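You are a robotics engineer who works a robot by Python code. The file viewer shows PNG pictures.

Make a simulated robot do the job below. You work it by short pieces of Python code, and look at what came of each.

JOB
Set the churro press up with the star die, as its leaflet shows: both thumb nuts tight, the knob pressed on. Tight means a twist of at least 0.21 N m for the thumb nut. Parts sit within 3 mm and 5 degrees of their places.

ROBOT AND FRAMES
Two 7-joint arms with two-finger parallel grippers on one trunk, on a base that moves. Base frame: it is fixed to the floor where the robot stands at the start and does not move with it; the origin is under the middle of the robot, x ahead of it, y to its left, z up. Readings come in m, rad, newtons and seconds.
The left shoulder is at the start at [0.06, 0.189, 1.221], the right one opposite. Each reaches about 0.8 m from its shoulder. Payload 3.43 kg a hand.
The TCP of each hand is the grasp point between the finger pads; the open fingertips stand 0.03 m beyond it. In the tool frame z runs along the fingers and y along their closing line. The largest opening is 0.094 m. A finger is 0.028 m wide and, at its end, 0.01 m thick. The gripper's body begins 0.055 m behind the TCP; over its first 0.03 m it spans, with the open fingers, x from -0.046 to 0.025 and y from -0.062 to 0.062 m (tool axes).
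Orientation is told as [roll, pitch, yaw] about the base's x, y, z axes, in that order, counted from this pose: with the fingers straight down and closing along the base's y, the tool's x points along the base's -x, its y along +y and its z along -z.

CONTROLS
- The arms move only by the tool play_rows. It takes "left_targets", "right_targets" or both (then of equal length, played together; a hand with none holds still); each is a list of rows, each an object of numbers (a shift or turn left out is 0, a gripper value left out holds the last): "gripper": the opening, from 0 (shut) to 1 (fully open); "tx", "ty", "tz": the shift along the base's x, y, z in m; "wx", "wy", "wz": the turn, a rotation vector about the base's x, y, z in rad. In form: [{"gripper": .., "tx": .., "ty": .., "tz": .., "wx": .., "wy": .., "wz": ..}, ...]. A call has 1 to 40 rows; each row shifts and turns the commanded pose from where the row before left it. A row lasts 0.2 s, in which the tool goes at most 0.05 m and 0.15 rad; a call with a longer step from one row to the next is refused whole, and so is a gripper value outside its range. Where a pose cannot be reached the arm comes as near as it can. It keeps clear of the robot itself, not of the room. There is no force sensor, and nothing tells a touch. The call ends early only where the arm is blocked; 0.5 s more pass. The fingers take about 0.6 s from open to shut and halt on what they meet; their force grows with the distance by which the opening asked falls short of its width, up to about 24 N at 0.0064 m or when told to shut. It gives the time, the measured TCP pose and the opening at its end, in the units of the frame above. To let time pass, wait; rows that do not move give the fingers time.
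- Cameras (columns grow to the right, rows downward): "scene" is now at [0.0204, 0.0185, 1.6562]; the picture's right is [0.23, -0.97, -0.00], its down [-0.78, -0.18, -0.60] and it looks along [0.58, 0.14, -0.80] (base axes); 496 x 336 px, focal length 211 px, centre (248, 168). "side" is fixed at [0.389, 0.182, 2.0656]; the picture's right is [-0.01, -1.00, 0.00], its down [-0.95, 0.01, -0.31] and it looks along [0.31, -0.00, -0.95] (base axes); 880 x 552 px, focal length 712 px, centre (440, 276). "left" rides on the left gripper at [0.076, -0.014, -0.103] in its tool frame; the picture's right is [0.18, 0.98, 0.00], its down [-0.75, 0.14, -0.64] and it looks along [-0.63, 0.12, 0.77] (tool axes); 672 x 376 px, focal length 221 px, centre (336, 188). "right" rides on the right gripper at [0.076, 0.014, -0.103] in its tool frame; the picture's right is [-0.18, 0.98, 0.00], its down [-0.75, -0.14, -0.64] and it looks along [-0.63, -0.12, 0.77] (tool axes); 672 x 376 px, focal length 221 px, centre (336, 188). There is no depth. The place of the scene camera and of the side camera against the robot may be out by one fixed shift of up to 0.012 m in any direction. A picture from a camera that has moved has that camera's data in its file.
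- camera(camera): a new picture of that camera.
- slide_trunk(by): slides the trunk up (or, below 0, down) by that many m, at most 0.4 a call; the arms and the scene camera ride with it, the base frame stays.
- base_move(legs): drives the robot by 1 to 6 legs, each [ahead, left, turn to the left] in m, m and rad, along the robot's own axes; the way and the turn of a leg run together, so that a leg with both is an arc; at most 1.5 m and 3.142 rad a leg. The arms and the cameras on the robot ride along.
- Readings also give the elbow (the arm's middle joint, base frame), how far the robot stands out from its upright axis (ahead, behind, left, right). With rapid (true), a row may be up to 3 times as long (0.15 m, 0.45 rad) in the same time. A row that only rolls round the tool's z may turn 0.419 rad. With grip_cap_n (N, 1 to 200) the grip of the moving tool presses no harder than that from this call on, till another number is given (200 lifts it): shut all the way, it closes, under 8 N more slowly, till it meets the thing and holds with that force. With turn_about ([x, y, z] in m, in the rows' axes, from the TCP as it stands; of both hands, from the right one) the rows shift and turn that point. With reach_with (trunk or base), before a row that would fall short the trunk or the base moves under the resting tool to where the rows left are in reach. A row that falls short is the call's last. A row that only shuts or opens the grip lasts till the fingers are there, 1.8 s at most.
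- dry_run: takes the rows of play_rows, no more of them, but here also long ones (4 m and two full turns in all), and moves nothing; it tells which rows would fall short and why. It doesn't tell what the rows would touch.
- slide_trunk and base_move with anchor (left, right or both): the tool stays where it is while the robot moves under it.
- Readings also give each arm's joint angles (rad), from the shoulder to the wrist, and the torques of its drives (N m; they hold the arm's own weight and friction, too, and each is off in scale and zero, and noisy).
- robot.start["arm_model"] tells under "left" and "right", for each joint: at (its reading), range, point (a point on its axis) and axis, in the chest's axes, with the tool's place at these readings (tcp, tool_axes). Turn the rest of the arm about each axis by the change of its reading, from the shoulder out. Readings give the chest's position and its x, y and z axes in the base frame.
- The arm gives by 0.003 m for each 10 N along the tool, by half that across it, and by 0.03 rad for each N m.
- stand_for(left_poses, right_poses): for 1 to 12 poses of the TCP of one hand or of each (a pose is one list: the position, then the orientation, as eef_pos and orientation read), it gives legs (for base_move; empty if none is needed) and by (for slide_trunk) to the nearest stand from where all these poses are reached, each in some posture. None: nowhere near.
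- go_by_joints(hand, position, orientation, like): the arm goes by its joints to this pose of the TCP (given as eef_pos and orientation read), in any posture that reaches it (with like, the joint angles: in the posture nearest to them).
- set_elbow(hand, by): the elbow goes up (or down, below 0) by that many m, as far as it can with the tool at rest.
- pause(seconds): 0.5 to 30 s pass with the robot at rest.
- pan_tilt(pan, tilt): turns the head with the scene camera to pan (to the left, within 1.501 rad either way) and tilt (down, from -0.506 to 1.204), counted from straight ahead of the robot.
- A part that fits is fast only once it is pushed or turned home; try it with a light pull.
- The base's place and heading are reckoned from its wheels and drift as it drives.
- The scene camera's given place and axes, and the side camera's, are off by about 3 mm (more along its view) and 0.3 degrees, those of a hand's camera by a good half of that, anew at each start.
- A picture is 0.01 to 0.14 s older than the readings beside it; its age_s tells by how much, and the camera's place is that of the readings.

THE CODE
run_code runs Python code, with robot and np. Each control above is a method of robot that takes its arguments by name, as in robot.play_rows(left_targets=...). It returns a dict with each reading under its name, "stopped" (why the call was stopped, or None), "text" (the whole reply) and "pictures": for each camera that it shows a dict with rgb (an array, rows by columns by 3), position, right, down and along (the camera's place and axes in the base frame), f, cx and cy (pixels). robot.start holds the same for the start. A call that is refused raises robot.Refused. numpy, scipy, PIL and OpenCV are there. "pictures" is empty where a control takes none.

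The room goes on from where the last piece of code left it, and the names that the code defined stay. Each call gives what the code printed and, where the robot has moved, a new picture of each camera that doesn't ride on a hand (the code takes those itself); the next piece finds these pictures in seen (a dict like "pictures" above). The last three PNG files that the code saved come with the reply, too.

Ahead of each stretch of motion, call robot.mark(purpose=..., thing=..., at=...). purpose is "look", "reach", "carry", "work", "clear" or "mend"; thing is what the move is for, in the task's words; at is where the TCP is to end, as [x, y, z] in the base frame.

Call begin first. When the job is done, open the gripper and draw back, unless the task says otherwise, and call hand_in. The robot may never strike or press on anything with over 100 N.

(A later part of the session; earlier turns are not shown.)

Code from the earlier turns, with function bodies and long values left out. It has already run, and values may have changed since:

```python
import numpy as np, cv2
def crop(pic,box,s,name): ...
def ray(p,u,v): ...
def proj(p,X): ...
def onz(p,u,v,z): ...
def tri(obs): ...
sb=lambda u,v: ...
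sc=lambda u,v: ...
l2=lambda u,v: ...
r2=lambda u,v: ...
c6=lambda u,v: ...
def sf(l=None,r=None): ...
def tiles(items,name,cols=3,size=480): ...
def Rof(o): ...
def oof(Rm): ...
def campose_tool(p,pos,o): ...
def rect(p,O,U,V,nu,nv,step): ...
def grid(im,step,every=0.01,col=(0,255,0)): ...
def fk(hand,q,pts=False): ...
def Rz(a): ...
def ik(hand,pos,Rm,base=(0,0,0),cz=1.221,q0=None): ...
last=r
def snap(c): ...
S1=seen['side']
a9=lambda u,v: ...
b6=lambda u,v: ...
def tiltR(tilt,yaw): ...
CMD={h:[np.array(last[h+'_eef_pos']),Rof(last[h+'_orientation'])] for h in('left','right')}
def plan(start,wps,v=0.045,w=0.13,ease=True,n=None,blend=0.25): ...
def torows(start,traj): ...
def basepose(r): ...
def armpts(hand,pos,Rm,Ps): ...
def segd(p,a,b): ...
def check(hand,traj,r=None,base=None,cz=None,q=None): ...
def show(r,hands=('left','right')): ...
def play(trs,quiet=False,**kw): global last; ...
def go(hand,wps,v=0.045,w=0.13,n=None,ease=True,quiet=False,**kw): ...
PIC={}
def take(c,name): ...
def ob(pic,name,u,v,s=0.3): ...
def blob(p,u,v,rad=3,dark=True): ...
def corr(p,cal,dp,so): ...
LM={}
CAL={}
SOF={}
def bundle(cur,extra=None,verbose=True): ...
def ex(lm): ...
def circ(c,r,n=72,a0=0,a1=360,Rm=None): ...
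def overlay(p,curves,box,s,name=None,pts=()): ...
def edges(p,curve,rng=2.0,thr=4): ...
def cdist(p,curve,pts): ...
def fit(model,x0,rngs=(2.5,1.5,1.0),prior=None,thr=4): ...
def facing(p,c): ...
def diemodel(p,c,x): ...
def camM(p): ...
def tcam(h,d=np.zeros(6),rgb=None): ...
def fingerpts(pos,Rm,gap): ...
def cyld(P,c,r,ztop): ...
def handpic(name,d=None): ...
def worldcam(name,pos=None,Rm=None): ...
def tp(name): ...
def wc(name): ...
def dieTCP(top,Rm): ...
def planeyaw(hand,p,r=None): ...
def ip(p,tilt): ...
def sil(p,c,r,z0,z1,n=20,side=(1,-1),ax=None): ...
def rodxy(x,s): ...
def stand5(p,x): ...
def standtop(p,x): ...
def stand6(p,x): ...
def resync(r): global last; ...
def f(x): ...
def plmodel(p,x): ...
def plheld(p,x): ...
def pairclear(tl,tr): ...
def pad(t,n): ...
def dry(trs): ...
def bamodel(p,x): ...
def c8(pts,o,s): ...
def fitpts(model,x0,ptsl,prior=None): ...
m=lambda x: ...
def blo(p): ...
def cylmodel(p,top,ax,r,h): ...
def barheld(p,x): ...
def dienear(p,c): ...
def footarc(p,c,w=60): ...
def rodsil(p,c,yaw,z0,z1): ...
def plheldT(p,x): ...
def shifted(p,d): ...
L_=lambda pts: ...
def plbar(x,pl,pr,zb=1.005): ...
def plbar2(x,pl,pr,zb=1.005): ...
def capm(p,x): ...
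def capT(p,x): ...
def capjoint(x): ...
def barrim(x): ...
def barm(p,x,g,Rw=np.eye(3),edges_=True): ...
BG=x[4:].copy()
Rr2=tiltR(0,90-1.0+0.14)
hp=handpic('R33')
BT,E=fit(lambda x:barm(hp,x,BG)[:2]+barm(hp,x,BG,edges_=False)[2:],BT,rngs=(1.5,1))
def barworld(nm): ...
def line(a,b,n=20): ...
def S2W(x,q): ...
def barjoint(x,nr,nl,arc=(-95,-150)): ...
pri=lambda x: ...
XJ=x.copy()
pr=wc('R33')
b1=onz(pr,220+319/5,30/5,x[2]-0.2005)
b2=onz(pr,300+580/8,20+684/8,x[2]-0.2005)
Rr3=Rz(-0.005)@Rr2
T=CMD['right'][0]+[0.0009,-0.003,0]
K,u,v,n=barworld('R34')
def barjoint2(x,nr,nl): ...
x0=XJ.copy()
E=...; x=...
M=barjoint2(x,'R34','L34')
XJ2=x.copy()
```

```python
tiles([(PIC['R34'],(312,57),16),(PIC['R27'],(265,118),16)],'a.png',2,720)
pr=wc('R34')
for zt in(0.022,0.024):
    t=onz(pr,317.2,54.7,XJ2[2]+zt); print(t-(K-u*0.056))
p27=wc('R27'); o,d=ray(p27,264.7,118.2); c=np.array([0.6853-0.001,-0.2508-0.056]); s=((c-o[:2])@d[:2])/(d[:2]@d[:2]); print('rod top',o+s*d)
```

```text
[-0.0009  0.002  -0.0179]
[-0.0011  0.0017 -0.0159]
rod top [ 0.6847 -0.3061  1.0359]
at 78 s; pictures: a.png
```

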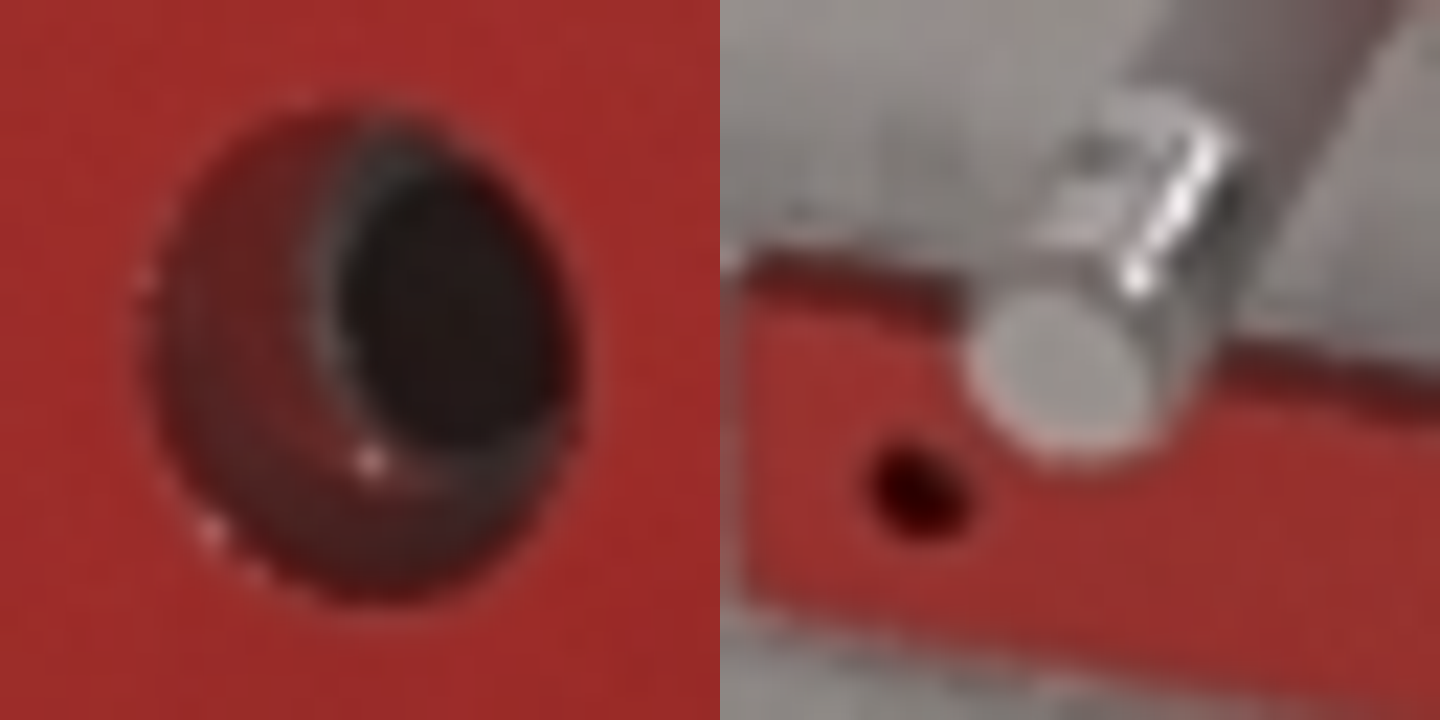

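```python
o=(296,41)
pts=[c8([(340,300),(400,178),(370,410),(460,452),(540,430),(355,225)],o,22.5),c8([(300,290),(345,145),(330,410),(440,495),(520,490)],o,22.5),c8([(140,340),(375,607),(585,365),(340,100),(200,520),(520,540),(200,170),(500,175)],o,22.5)]
H_=K-u*0.056
m=lambda x:[(pr,circ([x[0],x[1],K[2]-0.017],x[2])),(pr,circ([x[0],x[1],K[2]-0.018],x[3])),(pr,circ([x[4],x[5],K[2]],x[6]))]
x=fitpts(m,np.r_[H_[:2],0.003,0.004,H_[:2],0.0046],pts); print('rod-hole',x[:2]-x[4:6],'hole vs model',x[4:6]-H_[:2])
b2=onz(pr,260+701/6,10+629/6,K[2]-0.0399-0.2005); print('FL bolt->centre',b2[:2]-(Rz(-0.016)@[-0.055,0.08,0])[:2]-K[:2])
p33=wc('R33'); K33=barworld('R33')[0]; b2=onz(p33,300+580/8,20+684/8,K33[2]-0.0736-0.2005); print('same in R33',b2[:2]-(Rz(-0.016)@[-0.055,0.08,0])[:2]-K33[:2])
overlay(pr,[c for _,c in m(x)]+[circ(H_-[0,0,0.012],0.0046),circ(H_-[0,0,0.018],0.004)],(296,41,328,73),28,'a.png',np.vstack(pts))
crop(PIC['R34'],(240,0,420,150),8,'b.png')
```

```text
fitpts [ 0.6854 -0.3051  0.0032  0.0043  0.6861 -0.3069  0.0049] sd [0.12 0.07 0.08 0.1  0.07 0.07 0.05] res [ 0.1  0.  -0.3  0.1  0.  -0.   0.2 -0.2 -0.  -0.1  0.   0.   0.  -0.2 -0.1 -0.1  0.1  0.1  0.1]
rod-hole [-0.0007  0.0018] hole vs model [0. 0.]
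FL bolt->centre [-0.0011  0.001 ]
same in R33 [ 0.0008 -0.0026]
at 78 s; pictures: a.png, b.png
```

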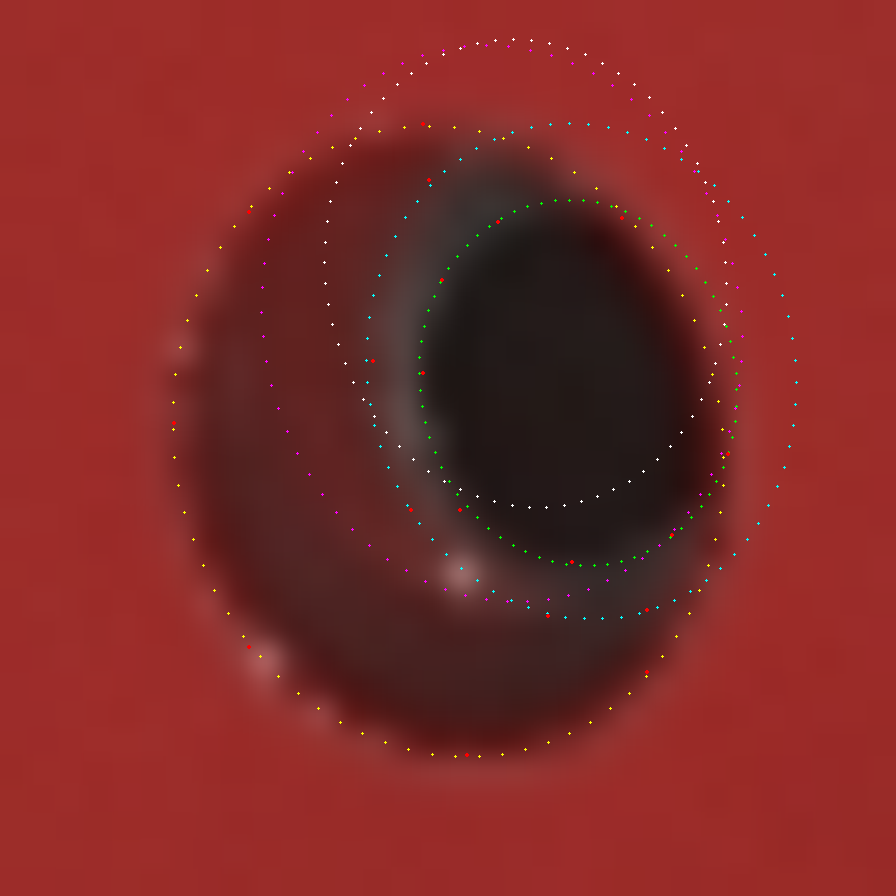

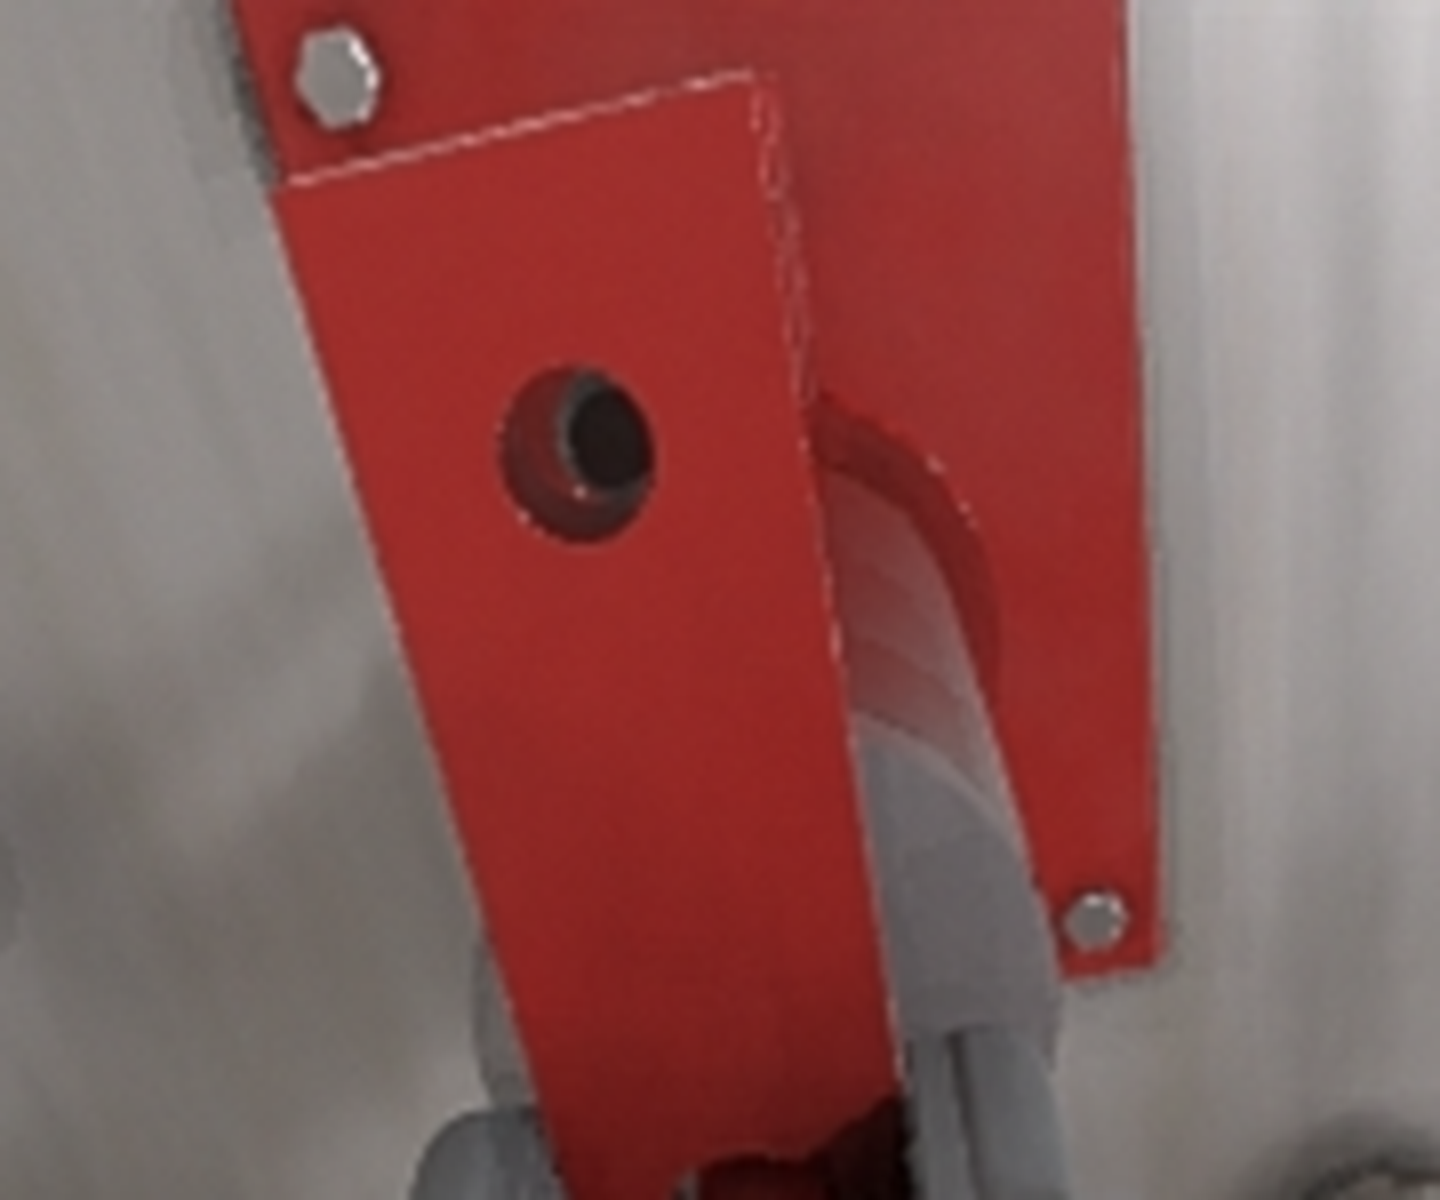

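```python
T=CMD['right'][0]+[-0.0008,0.0015,0]
r=play({'right':[(T-[0,0,dz],Rr3,None) for dz in(0.001,0.004,0.008,0.013)]})
take('right','R35'); take('left','L35'); crop(PIC['R35'],(240,0,420,220),5,'a.png'); crop(PIC['L35'],(0,50,220,180),6.5,'b.png')
```

```text
right [0.6845, -0.2472, 1.0617] [0.0, 0.0, 1.554] gap 0.0276 
  q [-0.318, 0.665, 0.464, 1.709, 0.005, 0.3, -1.461] tq [0.22, -15.72, -8.62, -2.38, 0.07, -0.09, -0.06] elb [0.5694, -0.2606, 1.5162]
  cmd [ 0.6846 -0.25    1.0595] [0.     0.     1.5508]  diff [-0.0001  0.0028  0.0022] [0.     0.     0.0032]
t 79.1 stopped None base [0.2964, -0.0877, -0.224] chest [0.2966, -0.0872, 1.3536]
at 79 s; pictures: scene, side, a.png, b.png
```

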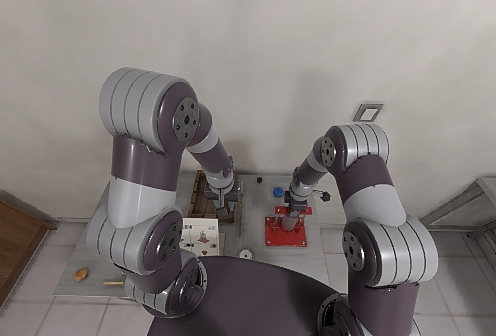

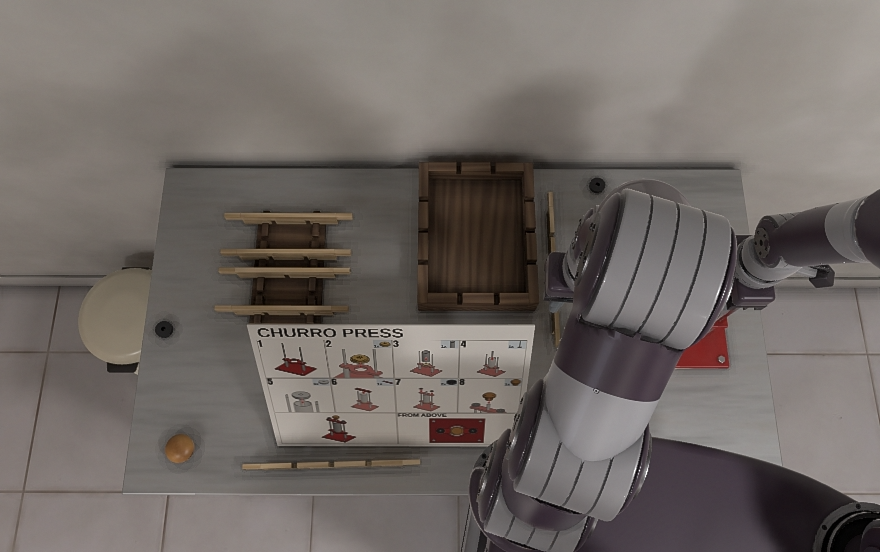

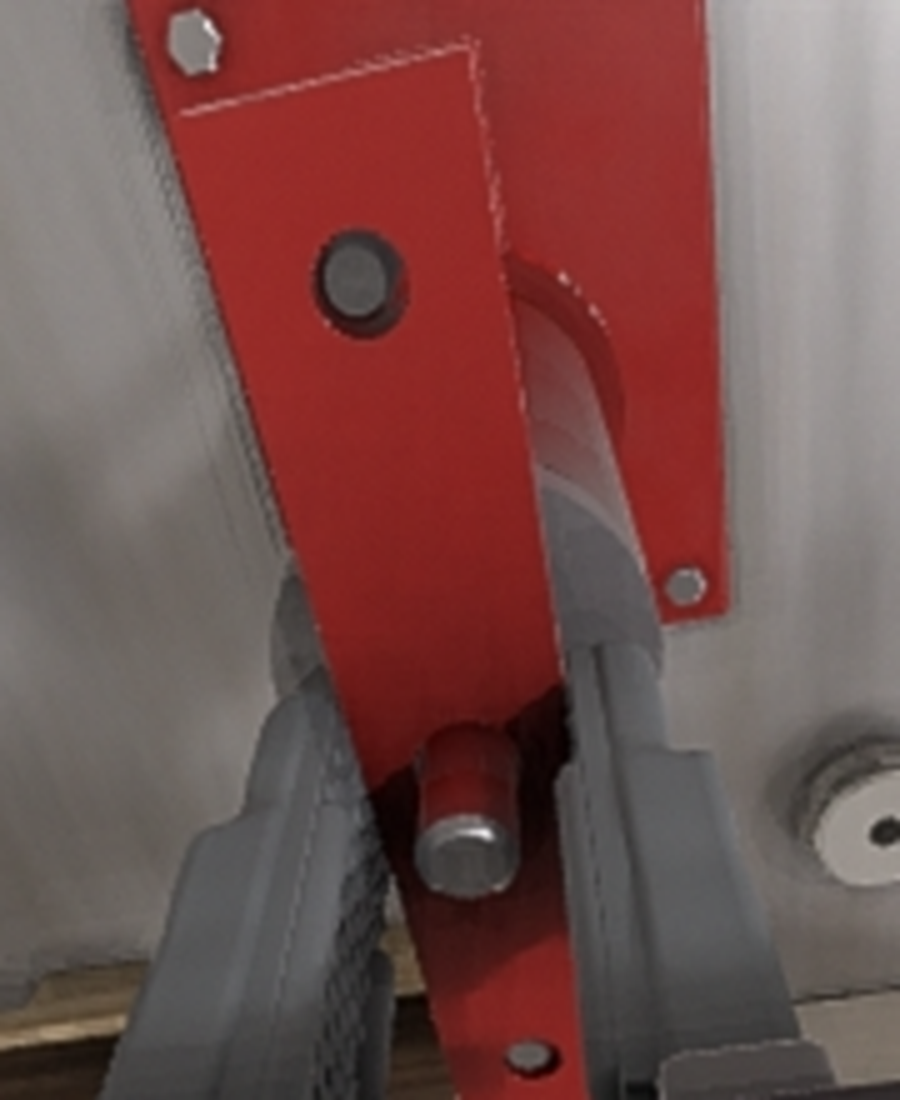

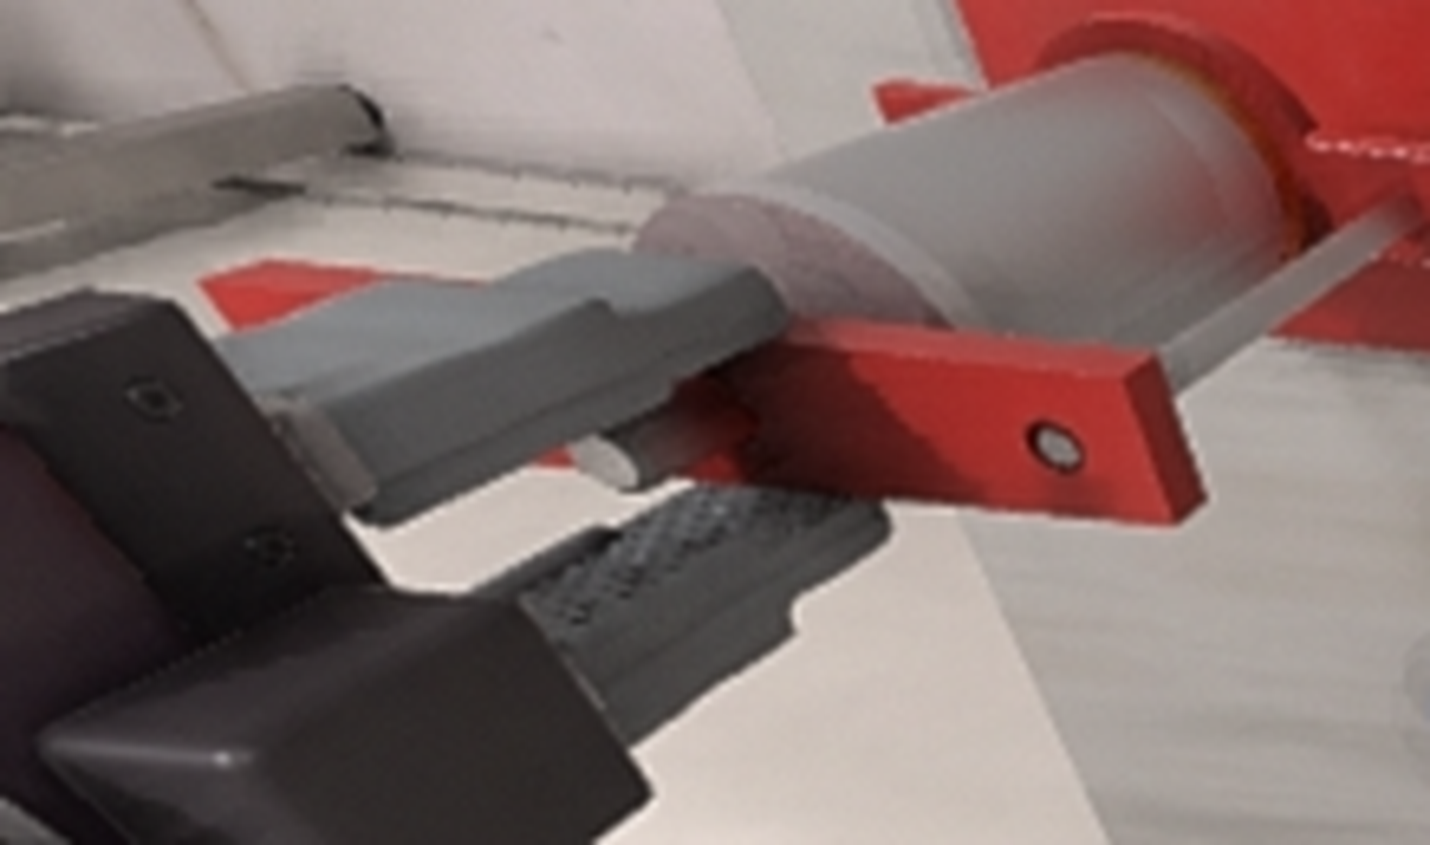

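```python
T=CMD['right'][0]+[0.0002,0,0]
r=play({'right':[(T-[0,0,dz],Rr3,None) for dz in(0.006,0.012,0.0152)]})
take('right','R36'); take('left','L36')
robot.mark(purpose='clear',thing='cross bar',at=[0.685,-0.25,1.14])
r=play({'right':[(CMD['right'][0],Rr3,0.5)]})
take('right','R37'); take('left','L37')
tiles([(PIC['R36'],(330,120),110),(PIC['R37'],(330,120),110)],'a.png',2,720); tiles([(PIC['L36'],(150,110),60),(PIC['L37'],(150,110),60)],'b.png',2,720)
```

```text
right [0.6836, -0.2479, 1.0482] [0.001, -0.002, 1.553] gap 0.0276 
  q [-0.314, 0.689, 0.469, 1.693, 0.003, 0.288, -1.461] tq [-0.22, -13.11, -7.66, -2.88, 0.15, -0.25, -0.08] elb [0.5723, -0.2605, 1.5027]
  cmd [ 0.6848 -0.25    1.0443] [0.     0.     1.5508]  diff [-0.0012  0.0021  0.0039] [0.002  0.001  0.0022]
t 79.9 stopped None base [0.2965, -0.0877, -0.224] chest [0.2976, -0.087, 1.3481]
right [0.6842, -0.2499, 1.0463] [0.001, -0.002, 1.553] gap 0.0469 
  q [-0.314, 0.696, 0.469, 1.688, 0.003, 0.286, -1.461] tq [0.07, -15.31, -7.98, -2.42, 0.09, -0.11, -0.07] elb [0.5734, -0.2581, 1.4993]
  cmd [ 0.6848 -0.25    1.0443] [0.     0.     1.5508]  diff [-0.0006  0.0001  0.002 ] [0.002  0.001  0.0022]
t 80.5 stopped None base [0.2964, -0.0877, -0.224] chest [0.2976, -0.087, 1.3479]
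at 81 s; pictures: scene, side, a.png, b.png
```

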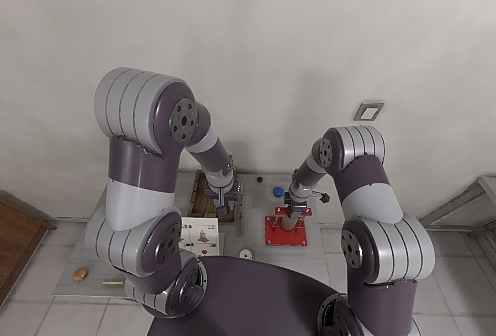

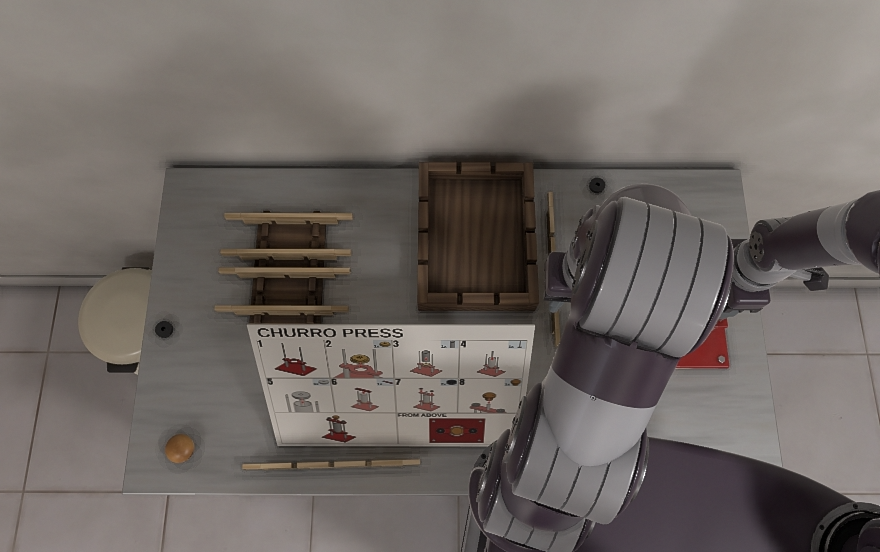

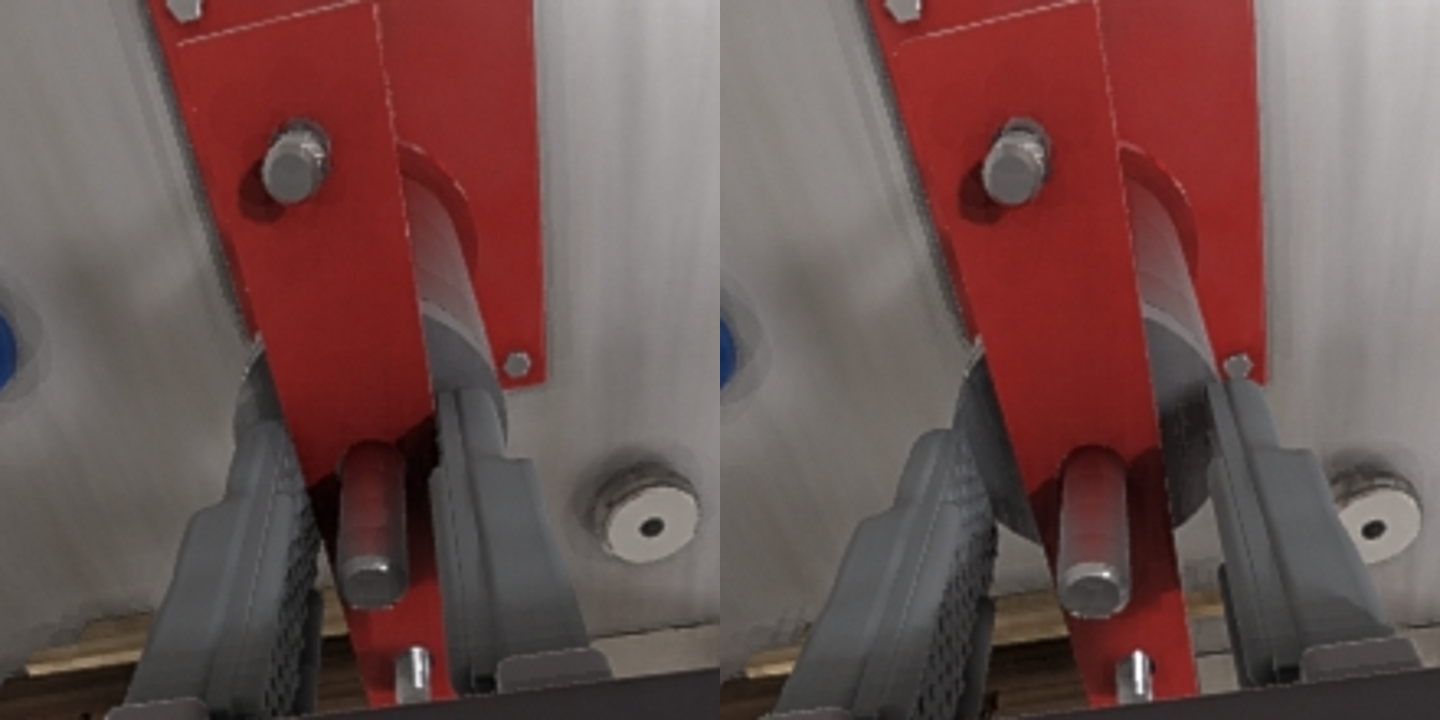

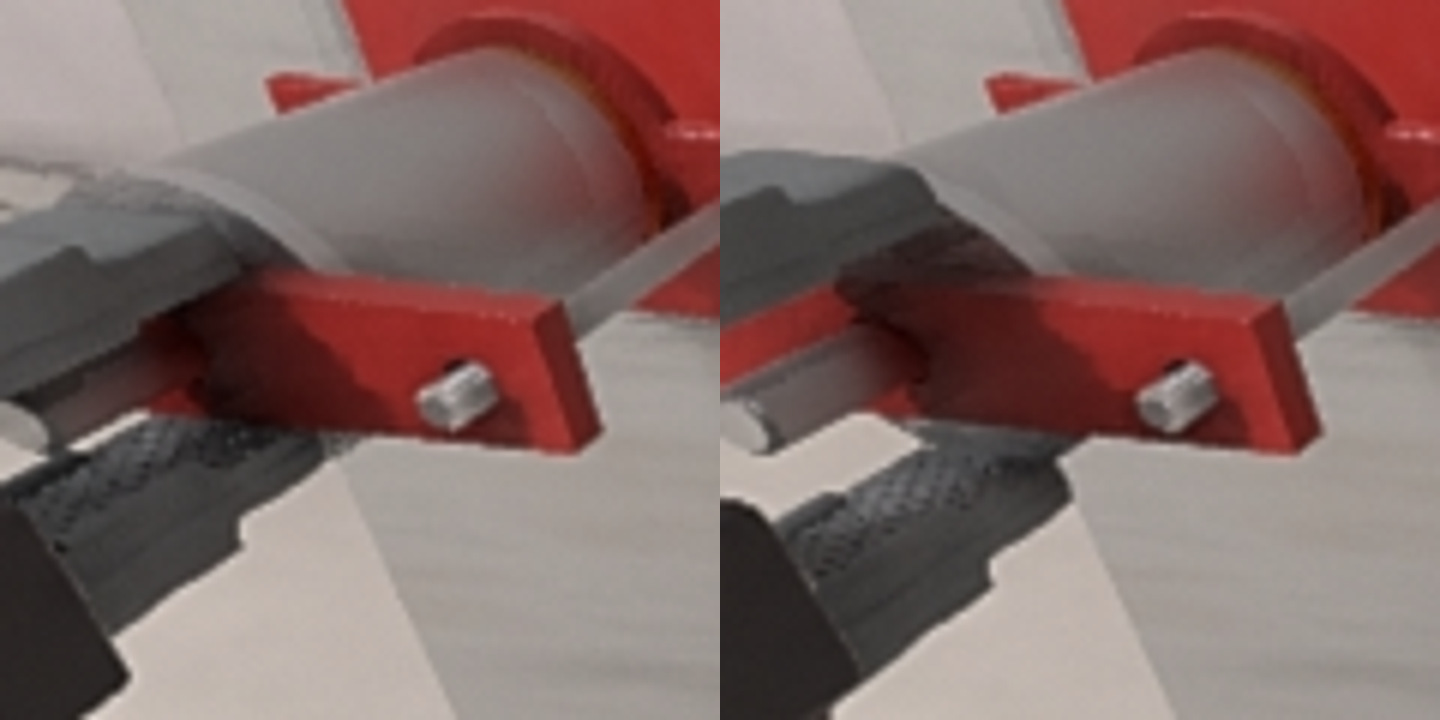

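```python
crop(PIC['R20'],(170,105,380,165),6.5,'a.png'); crop(PIC['R16'],(10,300,160,376),9,'b.png')
sc3=snap('scene'); tiles([(PIC['C0'],(443,60),24),(PIC['C1'],(431,100),24),(sc3,(368,111),24)],'c.png')
```

```text
at 81 s; pictures: a.png, b.png, c.png
```

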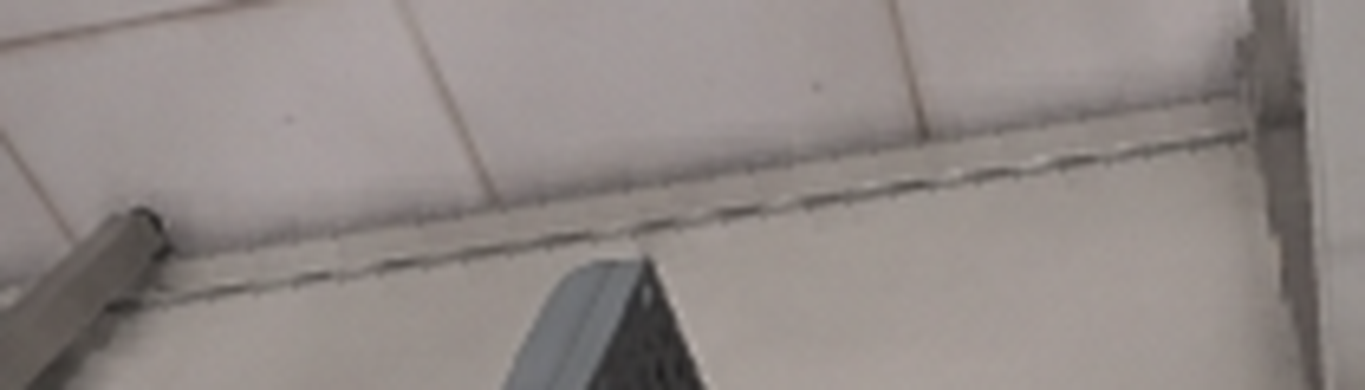

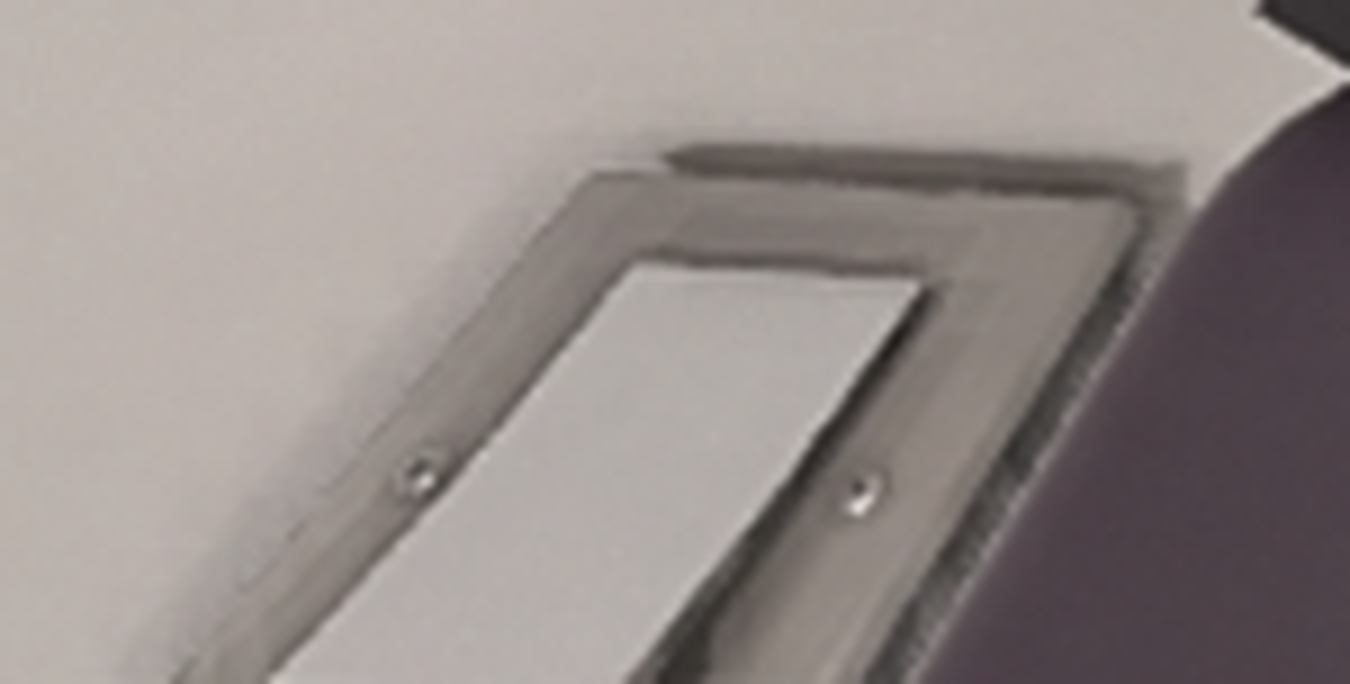

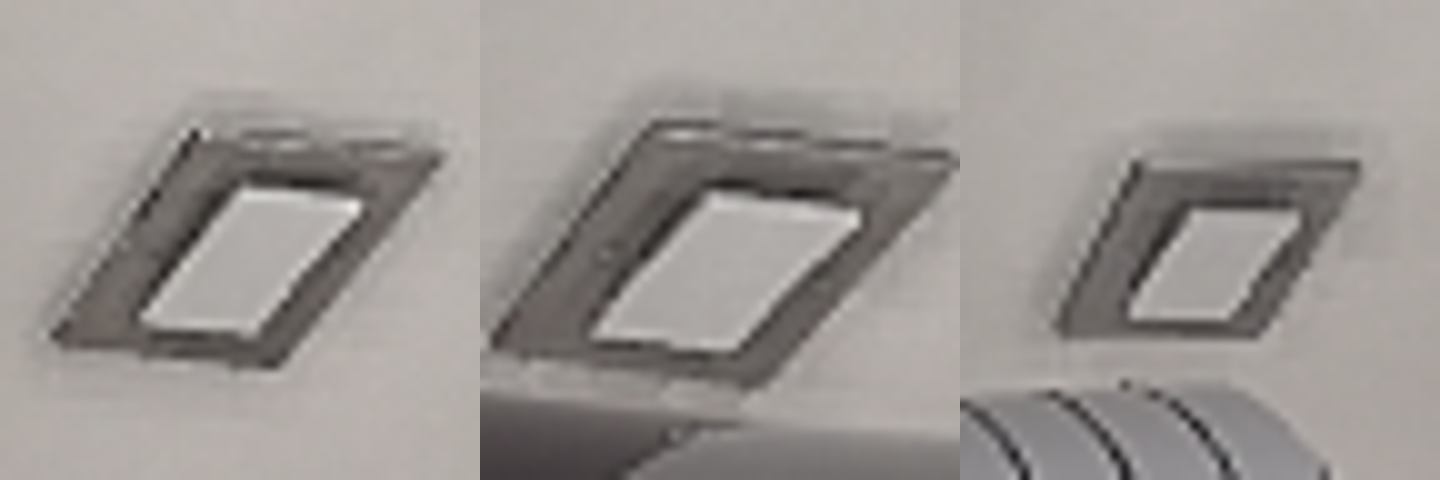

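```python
p=wc('R20')
for u,v in((500,205),(925,140),(1235,95)): print('baseboard foot',onz(p,170+u/6.5,105+v/6.5,0))
print('rocker BL',tri([(PIC['C0'],419+13.8,36+32.2),(PIC['C1'],407+10.8,76+33.8),(sc3,344+16.7,87+31.8),(wc('R16'),10+925/9,300+283/9)]))
print('plate BL wall',tri([(PIC['C0'],419+4.6,36+34.2),(PIC['C1'],407+0.8,76+34.8),(sc3,344+9.5,87+33.5),(wc('R16'),10+1187/9,300+162/9)]))
p=wc('L16'); print('table back',onz(p,175,165.5,0.8007),onz(p,300,166,0.8007),onz(p,543,165,0.8007),'nut',onz(p,264.5,156.5,0.8134))
print('baseboard L16',onz(p,100,90.5,0))
```

```text
baseboard foot [ 0.9985 -1.0933  0.    ]
baseboard foot [ 1.0063 -0.6942  0.    ]
baseboard foot [ 1.0139 -0.4193  0.    ]
rocker BL (array([ 0.9961, -0.5215,  1.2181]), [[1.2, 0.1], [1.0, 0.3], [-0.5, 0.2], [4.4, 1.0]])
plate BL wall (array([ 1.0182, -0.5078,  1.1934]), [[1.2, 0.9], [0.4, 0.7], [-0.6, -0.4], [2.2, 2.2]])
table back [ 1.0063 -0.42    0.8007] [ 1.0169 -0.0409  0.8007] [1.0304 0.7015 0.8007] nut [ 0.9732 -0.1365  0.8134]
baseboard L16 [ 0.9985 -1.3057  0.    ]
at 81 s; pictures: none, as the robot has not moved
```

```python
def handcurves(pos,Rm):
    cs=[]
    for y in(-0.033,0.033): cs.append(pos+circ([0,0,0],0.045,40,Rm=np.array([[1,0,0],[0,0,1],[0,1,0]]).T)@Rm.T+Rm@[0,y,-0.205])
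    cs.append(pos+(circ([0,0,-0.14],0.04,40))@Rm.T)
    for y in(-0.025,0.025): cs.append(pos+line([-0.046,y,-0.055],[-0.046,y,-0.12],12)@Rm.T)
    return cs
r1=PIC['R1']['r']; s1=corr(S1,CAL['side'],np.zeros(6),SOF['w'])
overlay(s1,handcurves(np.array(r1['right_eef_pos']),Rof(r1['right_orientation'])),(720,200,880,370),6,'a.png')
overlay(wc('L2'),handcurves(*tp('R2')),(0,60,170,190),7,'b.png')
```

```text
at 81 s; pictures: a.png, b.png
```

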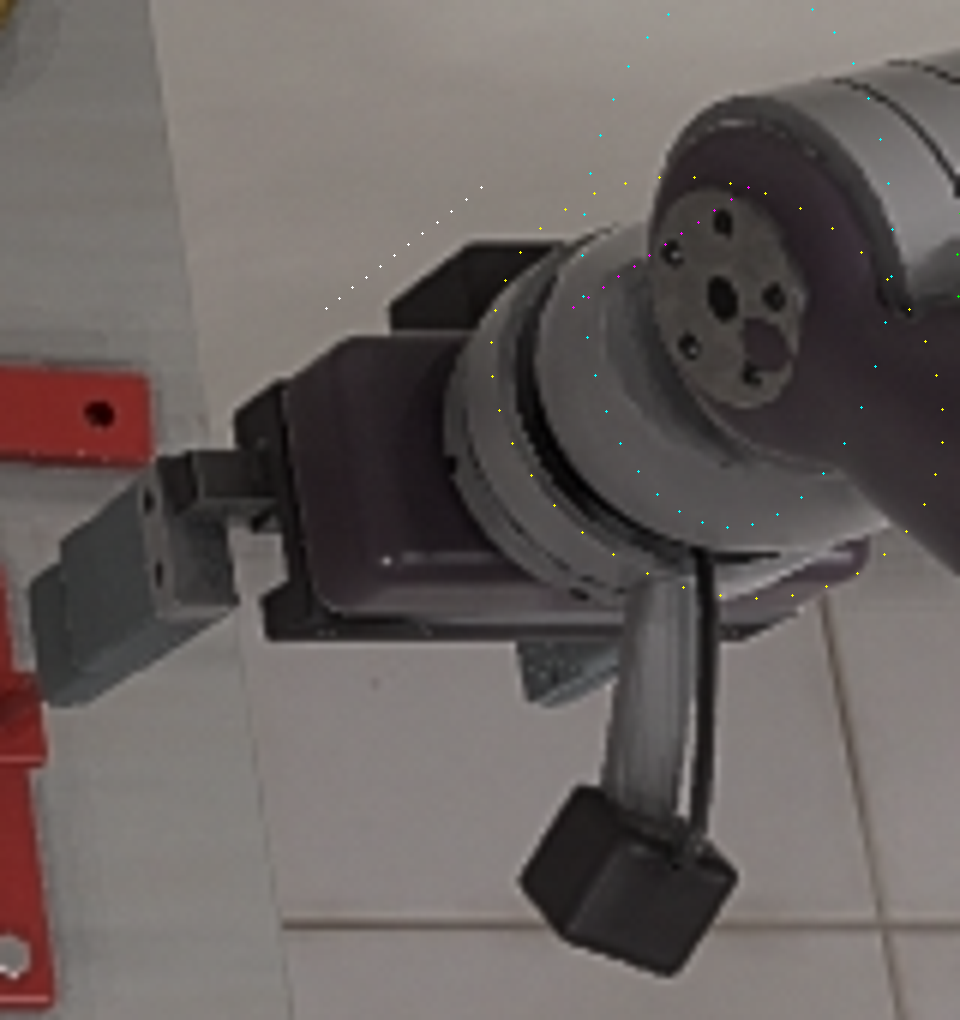

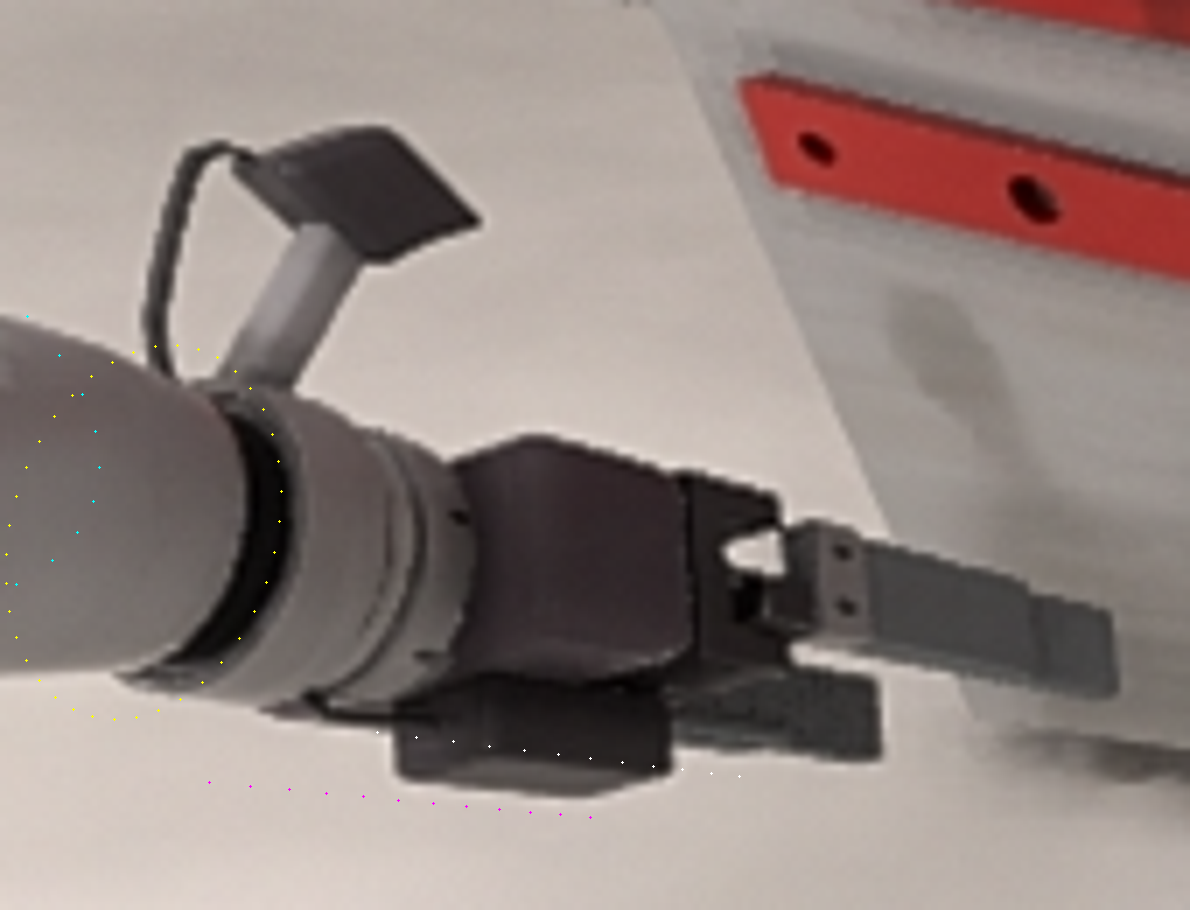

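```python
tr=plan(CMD['right'],[(CMD['right'][0]+[0,0,0.07],Rr3),((0.685,-0.29,1.17),tiltR(0,30),0.6)])
ok=dry({'right':tr})
def legto(x,y,h):
    bx,by,bh=last['robot x, y, heading']; d=h-bh; s=np.sinc(d/2/np.pi); b=Rz(-(bh+d/2))@[x-bx,y-by,0]/s; return [float(b[0]),float(b[1]),float(d)]
if ok:
    r=play({'right':tr}); take('left','L38'); crop(PIC['L38'],(30,50,230,180),7,'c.png')
    robot.mark(purpose='reach',thing='thumb nut',at=[0.976,-0.136,0.835])
    lg=legto(0.36,-0.01,np.radians(26)); print(lg)
    r=robot.base_move(legs=[lg]); resync(r); STAND=4; show(r)
    take('right','R39'); crop(PIC['R39'],(0,0,672,376),2,'a.png'); take('left','L39'); crop(PIC['L39'],(0,0,672,376),2,'b.png')
```

```text
every row is in reach
right [0.6854, -0.2889, 1.17] [-0.004, -0.001, 0.524] gap 0.0567 
  q [-0.209, 0.398, 0.363, 1.817, -0.005, 0.564, -0.529] tq [-0.39, -13.39, -8.49, -3.34, -0.03, -0.11, -0.05] elb [0.5089, -0.2873, 1.586]
  cmd [ 0.685 -0.29   1.17 ] [0.     0.     0.5236]  diff [0.0004 0.0011 0.    ] [-0.003  -0.0029  0.0004]
t 83.0 stopped None base [0.2964, -0.0877, -0.224] chest [0.2972, -0.0872, 1.348]
[0.07348681794314116, 0.07125267806486167, 0.6777856055185257]
left [0.5764, 0.2711, 1.1799] [0.002, -0.006, 0.567] gap 0.0334 
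  q [-0.112, 0.171, 0.319, 2.306, -0.01, 0.339, 0.251] tq [0.25, -5.14, -5.28, -2.25, -0.06, 0.16, 0.11] elb [0.4565, 0.2292, 1.6278]
  cmd [0.5764 0.2711 1.1799] [ 0.002 -0.006  0.567]  diff [0. 0. 0.] [0. 0. 0.]
right [0.79, 0.0683, 1.1717] [-0.002, -0.001, 1.186] gap 0.0567 
  q [-0.209, 0.396, 0.363, 1.819, -0.003, 0.564, -0.534] tq [0.14, -12.51, -8.86, -4.04, 0.1, 0.03, -0.11] elb [0.6494, -0.0392, 1.5864]
  cmd [0.79   0.0683 1.1717] [-0.002 -0.001  1.186]  diff [0. 0. 0.] [0. 0. 0.]
t 85.4 stopped None base [0.361, -0.0096, 0.438] chest [0.3597, -0.0099, 1.347]
at 85 s; pictures: scene, side, c.png, a.png, b.png
```

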